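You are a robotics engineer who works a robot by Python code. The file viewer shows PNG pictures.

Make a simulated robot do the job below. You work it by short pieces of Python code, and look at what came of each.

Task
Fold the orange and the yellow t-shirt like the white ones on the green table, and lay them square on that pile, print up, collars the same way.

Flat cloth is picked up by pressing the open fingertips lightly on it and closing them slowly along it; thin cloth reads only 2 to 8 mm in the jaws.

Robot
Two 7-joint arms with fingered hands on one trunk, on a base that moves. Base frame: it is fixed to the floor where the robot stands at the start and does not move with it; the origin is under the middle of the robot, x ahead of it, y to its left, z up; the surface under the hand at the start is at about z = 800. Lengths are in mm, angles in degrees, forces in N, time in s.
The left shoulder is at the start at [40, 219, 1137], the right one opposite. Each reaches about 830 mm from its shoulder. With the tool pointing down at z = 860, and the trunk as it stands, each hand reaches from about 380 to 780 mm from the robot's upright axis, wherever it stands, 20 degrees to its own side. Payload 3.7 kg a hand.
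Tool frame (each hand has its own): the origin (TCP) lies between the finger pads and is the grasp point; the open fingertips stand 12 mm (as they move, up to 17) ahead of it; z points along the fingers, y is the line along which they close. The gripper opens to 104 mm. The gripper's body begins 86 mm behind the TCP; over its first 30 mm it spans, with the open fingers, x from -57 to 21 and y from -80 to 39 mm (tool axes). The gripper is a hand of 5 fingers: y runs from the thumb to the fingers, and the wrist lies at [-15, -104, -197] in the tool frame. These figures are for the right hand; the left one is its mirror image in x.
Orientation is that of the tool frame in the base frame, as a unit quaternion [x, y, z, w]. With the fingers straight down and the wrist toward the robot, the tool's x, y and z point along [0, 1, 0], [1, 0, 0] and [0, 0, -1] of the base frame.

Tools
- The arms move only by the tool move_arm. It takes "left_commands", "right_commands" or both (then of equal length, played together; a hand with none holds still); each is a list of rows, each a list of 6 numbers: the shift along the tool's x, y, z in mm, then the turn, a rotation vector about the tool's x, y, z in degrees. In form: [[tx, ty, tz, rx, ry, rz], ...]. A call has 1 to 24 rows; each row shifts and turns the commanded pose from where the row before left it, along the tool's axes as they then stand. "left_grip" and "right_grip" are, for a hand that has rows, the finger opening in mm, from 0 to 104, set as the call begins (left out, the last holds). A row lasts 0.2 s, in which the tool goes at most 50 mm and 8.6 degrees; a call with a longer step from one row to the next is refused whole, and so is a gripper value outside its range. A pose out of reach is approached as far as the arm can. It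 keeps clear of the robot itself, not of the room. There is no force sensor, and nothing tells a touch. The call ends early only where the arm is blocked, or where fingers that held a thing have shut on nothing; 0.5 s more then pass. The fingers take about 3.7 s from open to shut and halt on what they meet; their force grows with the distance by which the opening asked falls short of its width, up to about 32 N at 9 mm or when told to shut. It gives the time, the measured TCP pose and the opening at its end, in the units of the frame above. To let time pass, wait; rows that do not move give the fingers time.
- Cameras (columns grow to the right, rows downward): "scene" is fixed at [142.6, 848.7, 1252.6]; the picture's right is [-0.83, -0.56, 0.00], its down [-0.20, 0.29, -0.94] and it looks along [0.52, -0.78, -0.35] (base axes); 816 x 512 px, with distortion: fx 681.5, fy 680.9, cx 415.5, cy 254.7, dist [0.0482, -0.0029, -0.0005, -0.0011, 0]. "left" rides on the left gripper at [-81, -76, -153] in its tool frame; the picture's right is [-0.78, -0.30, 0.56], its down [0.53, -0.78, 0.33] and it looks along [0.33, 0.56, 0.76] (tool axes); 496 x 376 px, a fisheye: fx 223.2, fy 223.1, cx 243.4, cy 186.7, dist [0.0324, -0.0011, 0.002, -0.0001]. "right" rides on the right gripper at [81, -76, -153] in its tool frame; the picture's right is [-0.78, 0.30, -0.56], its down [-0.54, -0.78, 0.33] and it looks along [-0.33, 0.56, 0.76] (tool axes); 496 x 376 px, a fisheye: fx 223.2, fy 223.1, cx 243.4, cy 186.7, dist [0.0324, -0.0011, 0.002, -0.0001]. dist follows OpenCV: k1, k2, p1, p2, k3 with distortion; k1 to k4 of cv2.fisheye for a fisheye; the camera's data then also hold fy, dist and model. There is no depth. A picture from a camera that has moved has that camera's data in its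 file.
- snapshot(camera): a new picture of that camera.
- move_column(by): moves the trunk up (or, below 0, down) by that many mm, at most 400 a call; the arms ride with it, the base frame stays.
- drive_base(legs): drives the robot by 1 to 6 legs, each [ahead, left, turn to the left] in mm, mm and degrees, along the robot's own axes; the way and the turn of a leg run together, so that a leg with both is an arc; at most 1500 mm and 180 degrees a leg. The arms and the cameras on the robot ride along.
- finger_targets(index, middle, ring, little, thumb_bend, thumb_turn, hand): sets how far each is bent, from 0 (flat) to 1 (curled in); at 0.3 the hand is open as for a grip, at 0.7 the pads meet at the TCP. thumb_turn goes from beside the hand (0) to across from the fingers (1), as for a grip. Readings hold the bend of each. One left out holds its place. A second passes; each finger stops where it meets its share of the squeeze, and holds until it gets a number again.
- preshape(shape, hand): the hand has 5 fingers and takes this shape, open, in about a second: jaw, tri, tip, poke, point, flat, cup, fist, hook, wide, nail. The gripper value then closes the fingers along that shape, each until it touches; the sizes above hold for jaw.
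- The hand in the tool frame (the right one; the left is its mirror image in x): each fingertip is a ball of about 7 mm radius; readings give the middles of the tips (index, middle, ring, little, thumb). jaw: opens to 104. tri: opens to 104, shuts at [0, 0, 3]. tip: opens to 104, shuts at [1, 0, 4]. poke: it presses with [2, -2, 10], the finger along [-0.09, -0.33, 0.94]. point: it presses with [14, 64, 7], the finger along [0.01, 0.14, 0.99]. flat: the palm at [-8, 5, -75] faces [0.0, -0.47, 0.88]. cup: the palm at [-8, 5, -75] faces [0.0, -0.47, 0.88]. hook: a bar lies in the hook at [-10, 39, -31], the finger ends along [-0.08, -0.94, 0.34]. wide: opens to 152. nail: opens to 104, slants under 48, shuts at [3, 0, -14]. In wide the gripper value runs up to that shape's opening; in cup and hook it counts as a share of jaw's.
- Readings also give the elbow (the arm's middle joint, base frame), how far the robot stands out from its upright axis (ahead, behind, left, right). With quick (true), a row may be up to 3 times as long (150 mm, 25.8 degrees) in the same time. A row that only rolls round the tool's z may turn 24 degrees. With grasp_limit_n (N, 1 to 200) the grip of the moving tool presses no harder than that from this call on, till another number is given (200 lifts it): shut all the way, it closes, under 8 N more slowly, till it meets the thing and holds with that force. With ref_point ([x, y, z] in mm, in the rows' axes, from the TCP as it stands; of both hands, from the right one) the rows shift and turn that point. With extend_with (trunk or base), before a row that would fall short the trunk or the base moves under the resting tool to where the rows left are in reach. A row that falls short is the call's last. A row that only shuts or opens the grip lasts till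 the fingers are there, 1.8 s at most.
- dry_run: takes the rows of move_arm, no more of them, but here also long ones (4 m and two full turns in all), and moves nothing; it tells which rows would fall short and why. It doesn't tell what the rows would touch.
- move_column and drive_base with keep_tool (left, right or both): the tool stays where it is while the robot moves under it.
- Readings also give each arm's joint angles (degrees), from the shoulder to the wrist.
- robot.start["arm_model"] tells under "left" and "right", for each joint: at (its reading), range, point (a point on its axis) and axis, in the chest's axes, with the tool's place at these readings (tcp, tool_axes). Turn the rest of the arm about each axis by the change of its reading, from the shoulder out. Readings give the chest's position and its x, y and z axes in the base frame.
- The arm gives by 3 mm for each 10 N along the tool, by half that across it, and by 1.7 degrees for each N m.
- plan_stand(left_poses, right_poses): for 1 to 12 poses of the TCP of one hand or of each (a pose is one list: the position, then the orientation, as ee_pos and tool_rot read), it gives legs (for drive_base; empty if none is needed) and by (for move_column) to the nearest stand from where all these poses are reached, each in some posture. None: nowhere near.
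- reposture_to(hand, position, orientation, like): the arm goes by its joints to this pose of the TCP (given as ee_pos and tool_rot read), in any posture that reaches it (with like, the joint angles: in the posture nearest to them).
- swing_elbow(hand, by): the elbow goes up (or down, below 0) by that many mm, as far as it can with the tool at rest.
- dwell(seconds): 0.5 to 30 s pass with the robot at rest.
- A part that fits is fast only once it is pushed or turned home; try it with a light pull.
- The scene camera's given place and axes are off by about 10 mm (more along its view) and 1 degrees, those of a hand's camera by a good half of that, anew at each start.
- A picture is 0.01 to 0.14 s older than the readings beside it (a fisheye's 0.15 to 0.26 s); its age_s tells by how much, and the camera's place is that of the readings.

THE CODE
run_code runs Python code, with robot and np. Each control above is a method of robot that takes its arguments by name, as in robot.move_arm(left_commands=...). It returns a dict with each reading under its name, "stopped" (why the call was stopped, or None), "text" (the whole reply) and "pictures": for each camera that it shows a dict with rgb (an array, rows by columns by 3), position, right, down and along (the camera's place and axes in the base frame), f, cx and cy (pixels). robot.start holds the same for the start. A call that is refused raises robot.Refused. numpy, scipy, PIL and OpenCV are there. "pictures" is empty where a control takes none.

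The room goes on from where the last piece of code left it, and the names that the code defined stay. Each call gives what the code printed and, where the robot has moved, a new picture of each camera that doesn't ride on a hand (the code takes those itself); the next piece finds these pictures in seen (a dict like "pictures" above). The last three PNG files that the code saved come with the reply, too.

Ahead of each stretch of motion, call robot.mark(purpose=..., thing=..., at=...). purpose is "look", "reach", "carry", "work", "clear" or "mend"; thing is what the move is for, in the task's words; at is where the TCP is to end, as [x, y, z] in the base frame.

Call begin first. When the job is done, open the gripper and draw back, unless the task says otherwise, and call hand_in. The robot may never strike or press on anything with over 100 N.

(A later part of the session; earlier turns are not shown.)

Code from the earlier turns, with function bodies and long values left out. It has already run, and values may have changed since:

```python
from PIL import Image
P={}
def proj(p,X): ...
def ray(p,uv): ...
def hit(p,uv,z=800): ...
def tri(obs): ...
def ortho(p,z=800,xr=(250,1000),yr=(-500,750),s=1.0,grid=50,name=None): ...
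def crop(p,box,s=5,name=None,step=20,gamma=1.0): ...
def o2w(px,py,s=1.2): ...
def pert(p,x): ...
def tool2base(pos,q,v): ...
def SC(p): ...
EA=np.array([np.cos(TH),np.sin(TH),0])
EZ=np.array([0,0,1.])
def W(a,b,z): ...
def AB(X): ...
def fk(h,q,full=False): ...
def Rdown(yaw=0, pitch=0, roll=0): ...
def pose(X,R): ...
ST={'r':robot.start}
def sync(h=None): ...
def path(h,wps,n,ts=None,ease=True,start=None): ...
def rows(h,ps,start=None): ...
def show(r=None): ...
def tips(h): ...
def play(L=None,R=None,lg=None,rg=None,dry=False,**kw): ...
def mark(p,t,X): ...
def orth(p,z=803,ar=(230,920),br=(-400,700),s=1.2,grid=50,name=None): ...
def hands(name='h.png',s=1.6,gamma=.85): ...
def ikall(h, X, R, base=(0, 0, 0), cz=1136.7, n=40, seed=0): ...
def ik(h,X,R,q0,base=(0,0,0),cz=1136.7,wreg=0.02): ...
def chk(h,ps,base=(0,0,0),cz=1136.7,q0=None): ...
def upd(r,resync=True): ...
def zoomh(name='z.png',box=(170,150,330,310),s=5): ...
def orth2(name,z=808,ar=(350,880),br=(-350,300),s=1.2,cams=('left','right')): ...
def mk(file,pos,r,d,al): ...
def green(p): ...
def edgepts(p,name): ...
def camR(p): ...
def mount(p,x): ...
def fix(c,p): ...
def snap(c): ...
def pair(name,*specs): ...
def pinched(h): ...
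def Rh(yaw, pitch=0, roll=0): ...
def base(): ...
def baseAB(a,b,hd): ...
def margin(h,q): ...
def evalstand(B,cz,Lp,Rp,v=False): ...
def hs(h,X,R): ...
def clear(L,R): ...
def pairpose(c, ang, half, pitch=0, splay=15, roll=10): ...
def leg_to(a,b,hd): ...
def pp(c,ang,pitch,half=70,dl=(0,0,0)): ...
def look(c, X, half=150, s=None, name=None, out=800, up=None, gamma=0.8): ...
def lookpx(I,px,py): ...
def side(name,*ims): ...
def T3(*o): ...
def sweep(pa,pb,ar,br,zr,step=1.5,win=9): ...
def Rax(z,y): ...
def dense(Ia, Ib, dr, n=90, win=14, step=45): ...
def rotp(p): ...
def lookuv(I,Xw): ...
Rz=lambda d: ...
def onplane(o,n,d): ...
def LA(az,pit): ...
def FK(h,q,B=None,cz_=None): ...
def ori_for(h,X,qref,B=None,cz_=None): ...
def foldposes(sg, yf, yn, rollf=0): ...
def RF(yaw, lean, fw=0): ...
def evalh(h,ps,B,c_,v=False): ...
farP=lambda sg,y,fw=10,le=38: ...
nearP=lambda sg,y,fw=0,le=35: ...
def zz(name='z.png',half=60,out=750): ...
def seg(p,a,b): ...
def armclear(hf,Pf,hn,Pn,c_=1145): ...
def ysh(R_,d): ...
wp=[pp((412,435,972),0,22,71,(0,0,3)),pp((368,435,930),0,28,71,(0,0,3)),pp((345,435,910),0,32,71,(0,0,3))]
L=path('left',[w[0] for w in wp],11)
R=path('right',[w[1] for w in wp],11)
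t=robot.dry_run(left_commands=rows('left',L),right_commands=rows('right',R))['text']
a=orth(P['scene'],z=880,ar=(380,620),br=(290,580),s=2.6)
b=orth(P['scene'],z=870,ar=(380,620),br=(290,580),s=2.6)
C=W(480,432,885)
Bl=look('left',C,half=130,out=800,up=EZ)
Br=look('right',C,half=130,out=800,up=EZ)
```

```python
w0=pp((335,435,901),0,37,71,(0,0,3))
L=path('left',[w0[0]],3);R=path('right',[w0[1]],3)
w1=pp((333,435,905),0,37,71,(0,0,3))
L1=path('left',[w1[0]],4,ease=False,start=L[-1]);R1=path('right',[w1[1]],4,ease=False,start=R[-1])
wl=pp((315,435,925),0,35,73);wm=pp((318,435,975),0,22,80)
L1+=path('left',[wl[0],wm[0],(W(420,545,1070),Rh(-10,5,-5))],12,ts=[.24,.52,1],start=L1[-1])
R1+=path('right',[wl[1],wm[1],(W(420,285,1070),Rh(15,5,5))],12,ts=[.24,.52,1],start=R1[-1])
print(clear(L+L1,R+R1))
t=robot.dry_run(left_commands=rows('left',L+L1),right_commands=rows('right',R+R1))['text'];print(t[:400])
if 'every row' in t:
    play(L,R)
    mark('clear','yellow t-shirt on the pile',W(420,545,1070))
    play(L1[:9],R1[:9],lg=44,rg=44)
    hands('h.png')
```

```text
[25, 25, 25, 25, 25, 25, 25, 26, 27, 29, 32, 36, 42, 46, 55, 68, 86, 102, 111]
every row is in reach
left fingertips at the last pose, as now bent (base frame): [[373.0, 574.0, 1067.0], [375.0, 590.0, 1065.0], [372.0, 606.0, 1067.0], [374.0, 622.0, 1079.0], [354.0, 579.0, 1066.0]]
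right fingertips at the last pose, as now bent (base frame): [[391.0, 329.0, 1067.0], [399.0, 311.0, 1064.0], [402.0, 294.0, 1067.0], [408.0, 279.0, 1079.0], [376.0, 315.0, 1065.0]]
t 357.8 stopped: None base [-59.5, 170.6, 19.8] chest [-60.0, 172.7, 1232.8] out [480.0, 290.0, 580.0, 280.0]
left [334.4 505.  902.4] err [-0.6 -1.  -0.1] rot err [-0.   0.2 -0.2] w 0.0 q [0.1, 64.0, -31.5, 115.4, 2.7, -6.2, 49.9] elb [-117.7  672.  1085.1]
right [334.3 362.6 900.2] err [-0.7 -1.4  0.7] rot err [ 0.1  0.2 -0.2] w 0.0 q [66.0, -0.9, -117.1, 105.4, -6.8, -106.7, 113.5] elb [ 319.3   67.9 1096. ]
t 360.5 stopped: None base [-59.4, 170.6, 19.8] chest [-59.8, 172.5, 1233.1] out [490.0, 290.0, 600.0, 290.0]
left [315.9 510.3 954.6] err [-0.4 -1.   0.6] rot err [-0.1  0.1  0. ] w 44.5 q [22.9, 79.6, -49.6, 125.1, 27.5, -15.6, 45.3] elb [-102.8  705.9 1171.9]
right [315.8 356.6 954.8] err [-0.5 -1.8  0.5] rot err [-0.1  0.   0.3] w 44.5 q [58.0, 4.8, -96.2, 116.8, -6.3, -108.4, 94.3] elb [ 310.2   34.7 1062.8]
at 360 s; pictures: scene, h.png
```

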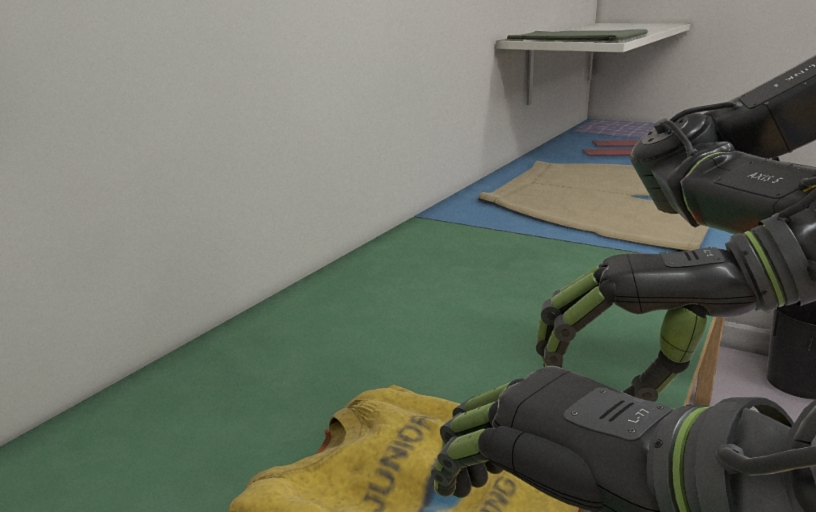

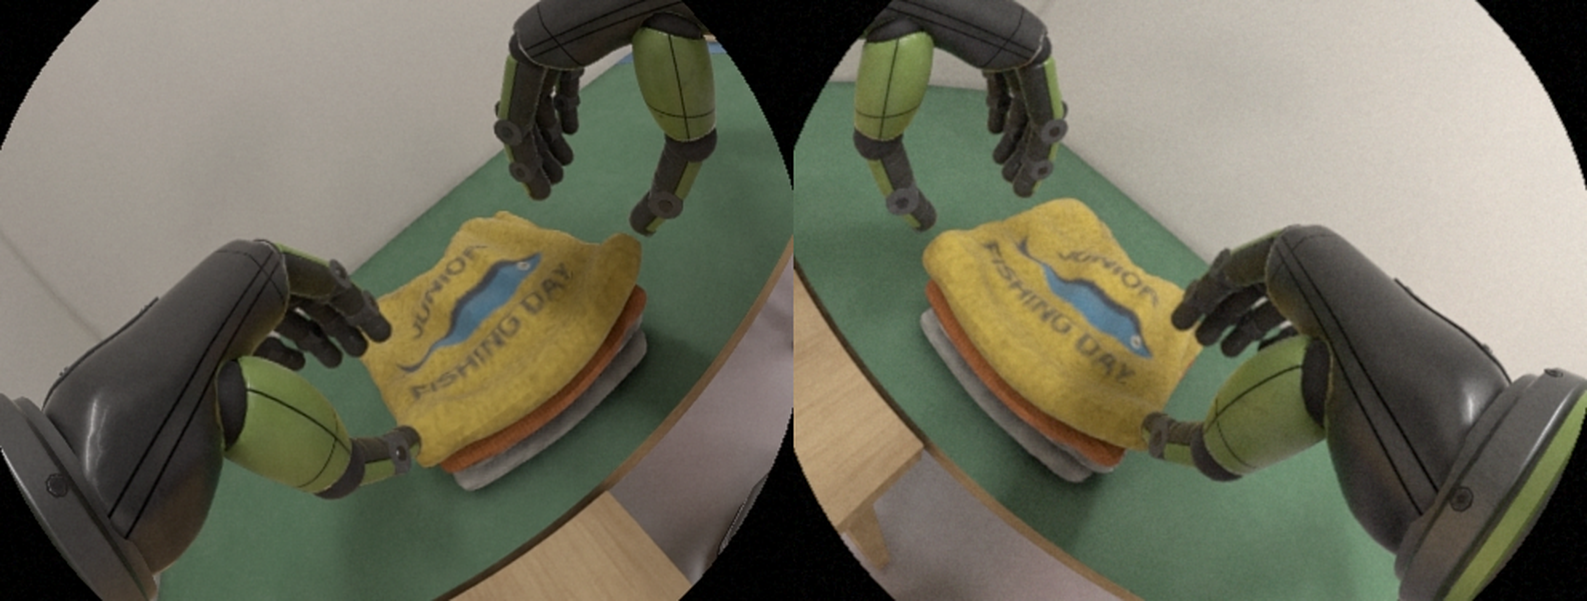

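```python
play(L1[9:],R1[9:])
hands('h.png');snap('scene')
orth2('o.png',z=885,ar=(260,620),br=(280,590),s=2.4,cams=('left','right'))
C=W(430,432,865)
side('ab.png',look('left',C,half=170,out=800,up=EA),look('right',C,half=170,out=800,up=EA))
```

```text
t 362.4 stopped: None base [-59.5, 170.6, 19.8] chest [-58.3, 172.4, 1233.2] out [610.0, 290.0, 550.0, 380.0]
left [ 419.3  544.1 1071. ] err [-0.7 -0.9  1. ] rot err [ 0.   0.2 -0.2] w 44.5 q [66.9, 57.3, -54.3, 101.8, 74.3, -66.2, 16.5] elb [  40.8  691.3 1171.9]
right [ 419.6  283.6 1070.5] err [-0.4 -1.4  0.5] rot err [-0.  -0.1 -0.1] w 44.5 q [70.6, 20.8, -64.4, 115.9, 37.1, -103.2, 76.2] elb [ 352.3  -46.6 1140.9]
at 362 s; pictures: scene, h.png, o.png, ab.png
```

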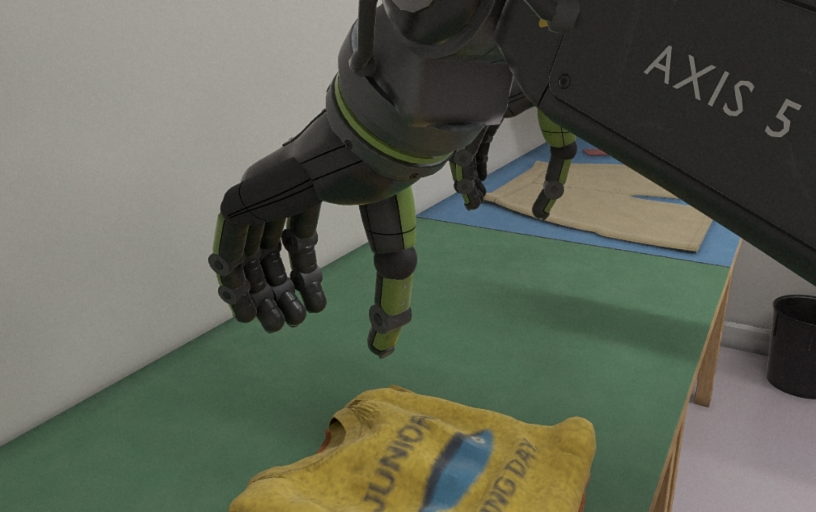

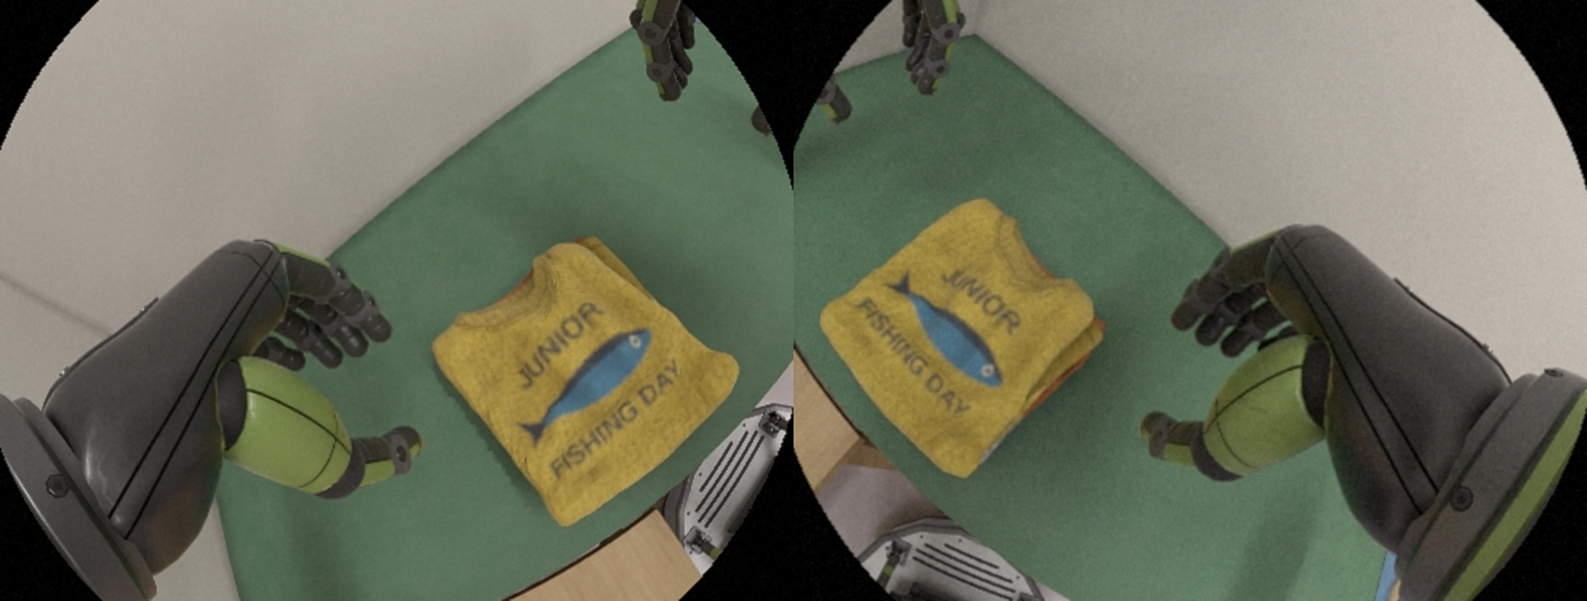

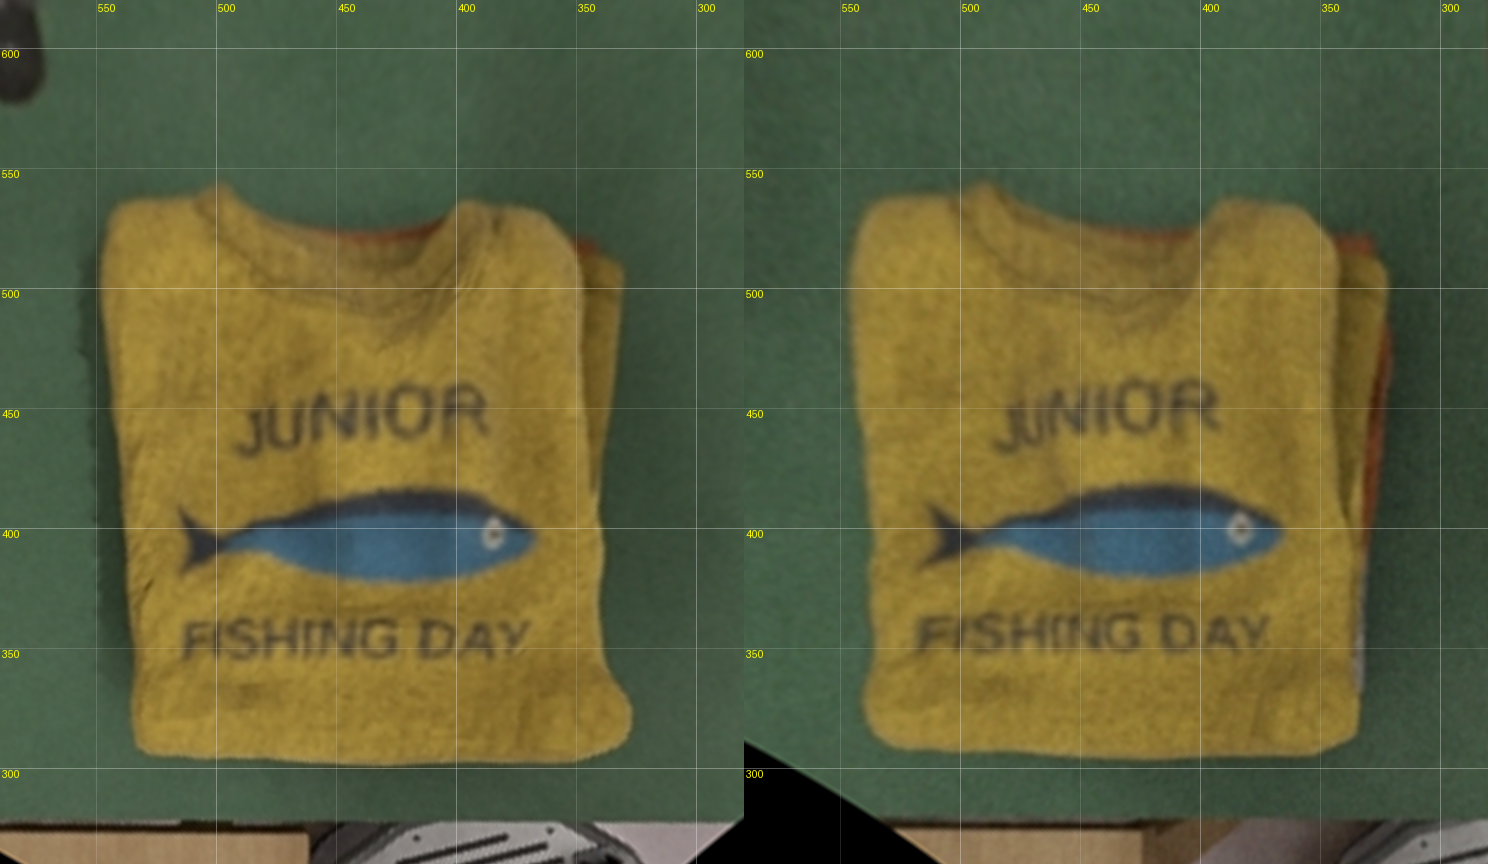

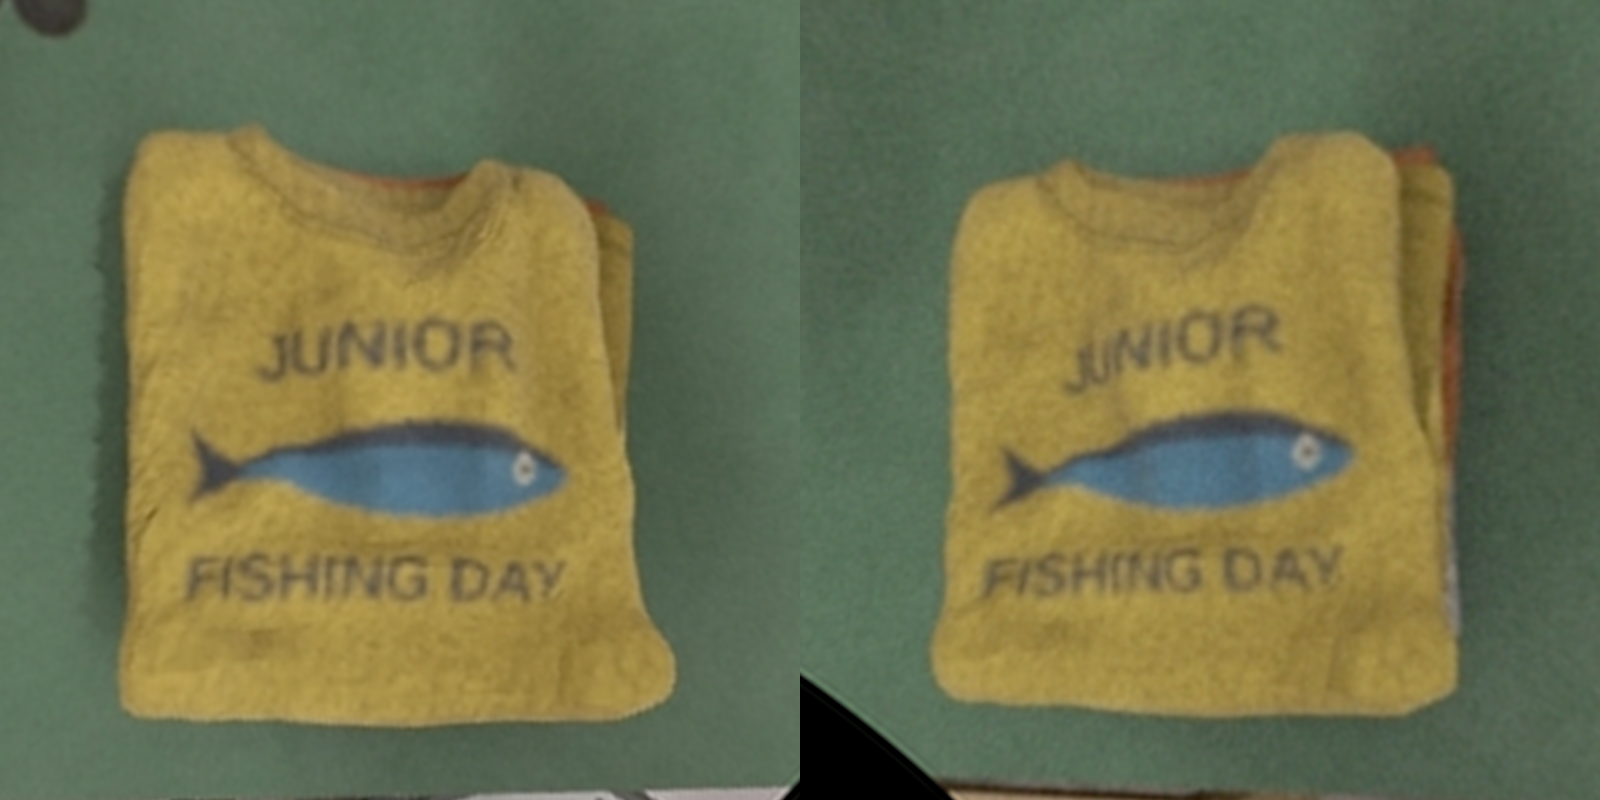

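```python
C=W(430,432,885)
Bl=look('left',C,half=150,out=800,up=EA);Br=look('right',C,half=150,out=800,up=EA)
f=dense(Bl,Br,(-50,40),n=90,win=14)
for a in (510,480,445,400,355,325):
    row=[]
    for b in (520,480,440,400,360):
        px=lookuv(Bl,W(a,b,890));X,c=f(*px);row.append((round(X[2]),c))
    print(a,row)
A=look('scene',W(400,400,890),half=130,out=900,name='a.png')
side('ab.png',Bl,Br)
print(pinched('left'),ST['r']['left_grip_width'],ST['r']['right_grip_width'])
```

```text
510 [(888, 0.65), (880, 0.71), (870, 0.82), (882, 0.61), (881, 0.62)]
480 [(894, 0.49), (878, 0.58), (895, 0.76), (895, 0.75), (876, 0.76)]
445 [(886, 0.54), (878, 0.7), (895, 0.87), (899, 0.79), (884, 0.71)]
400 [(876, 0.8), (886, 0.9), (896, 0.91), (884, 0.84), (882, 0.76)]
355 [(895, 0.82), (882, 0.55), (885, 0.62), (888, 0.64), (889, 0.63)]
325 [(847, 0.39), (876, 0.68), (896, 0.24), (886, 0.38), (900, 0.74)]
(np.float64(60.6), np.float64(60.1)) 44.5 44.5
at 362 s; pictures: a.png, ab.png
```

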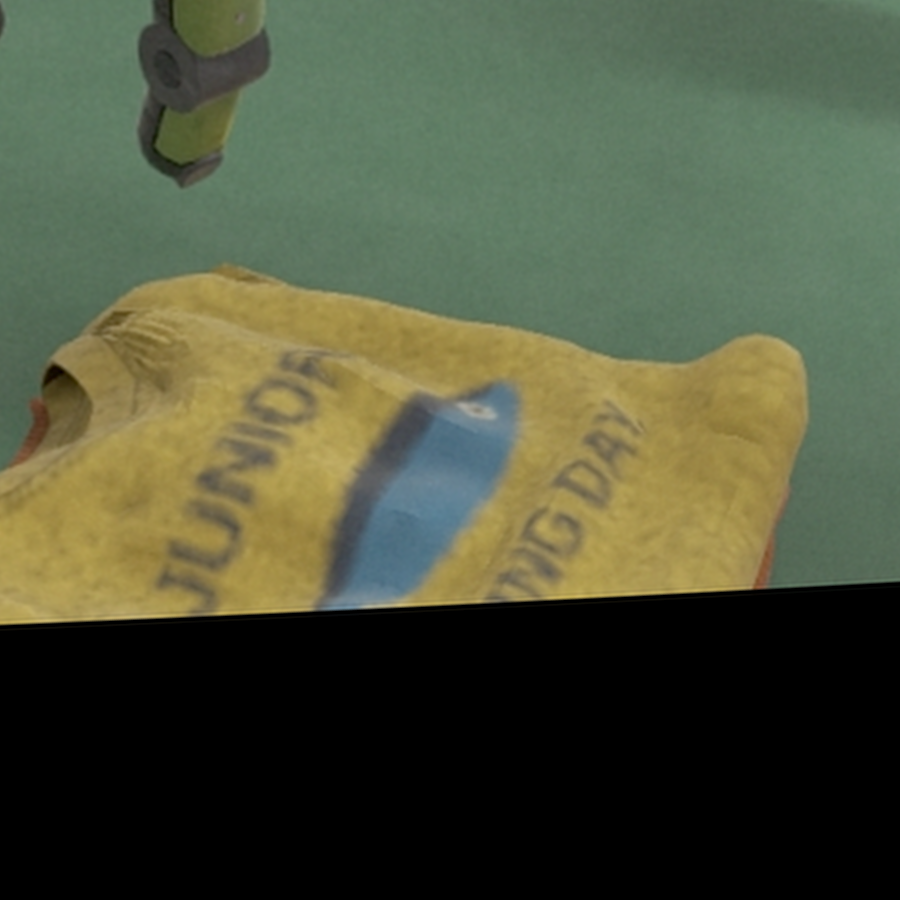

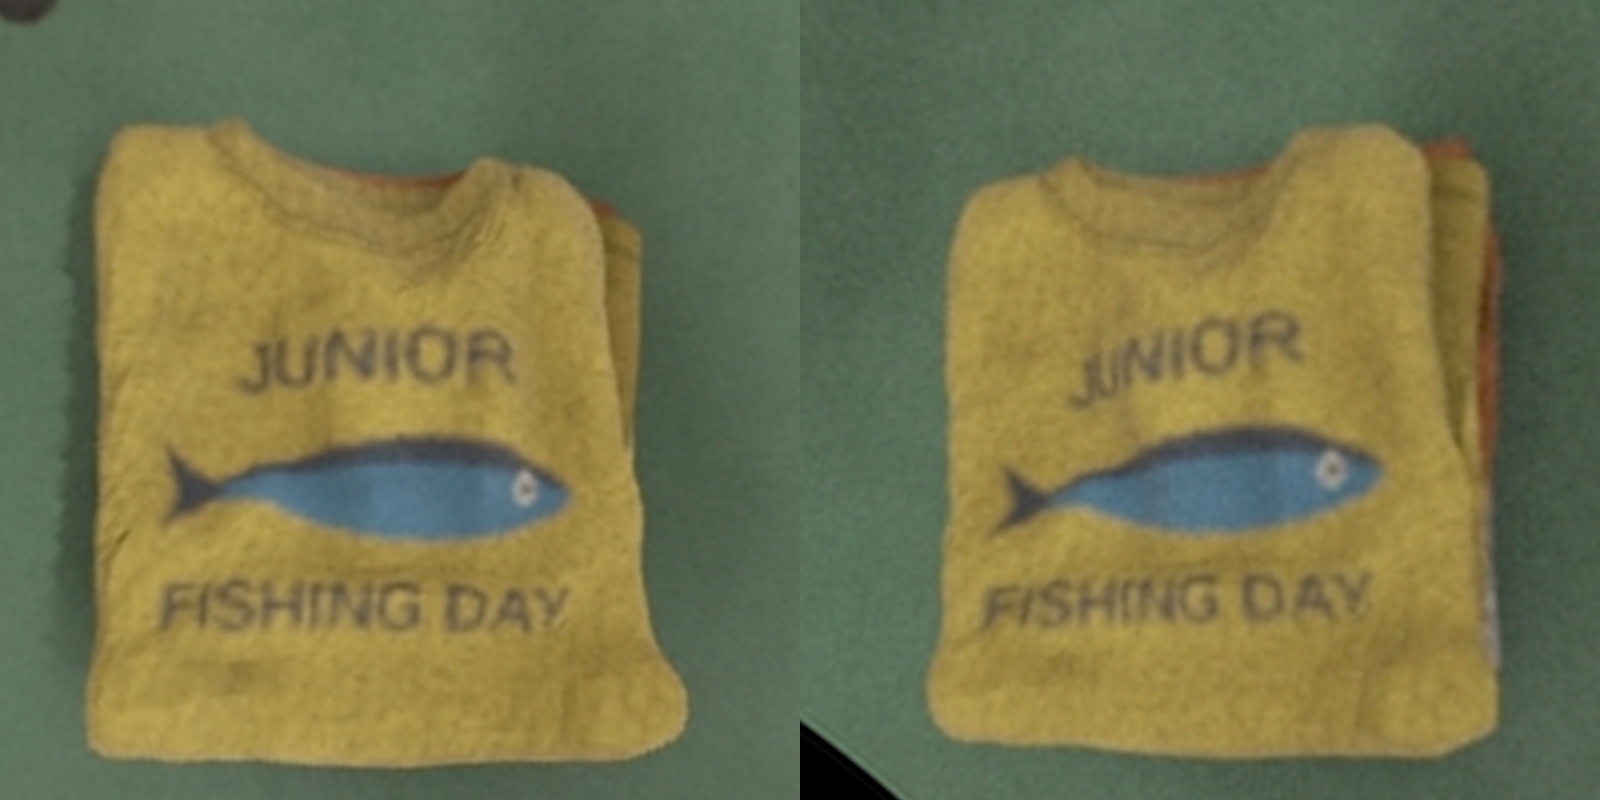

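Request:
hand_in()

```text
Handed in.
```

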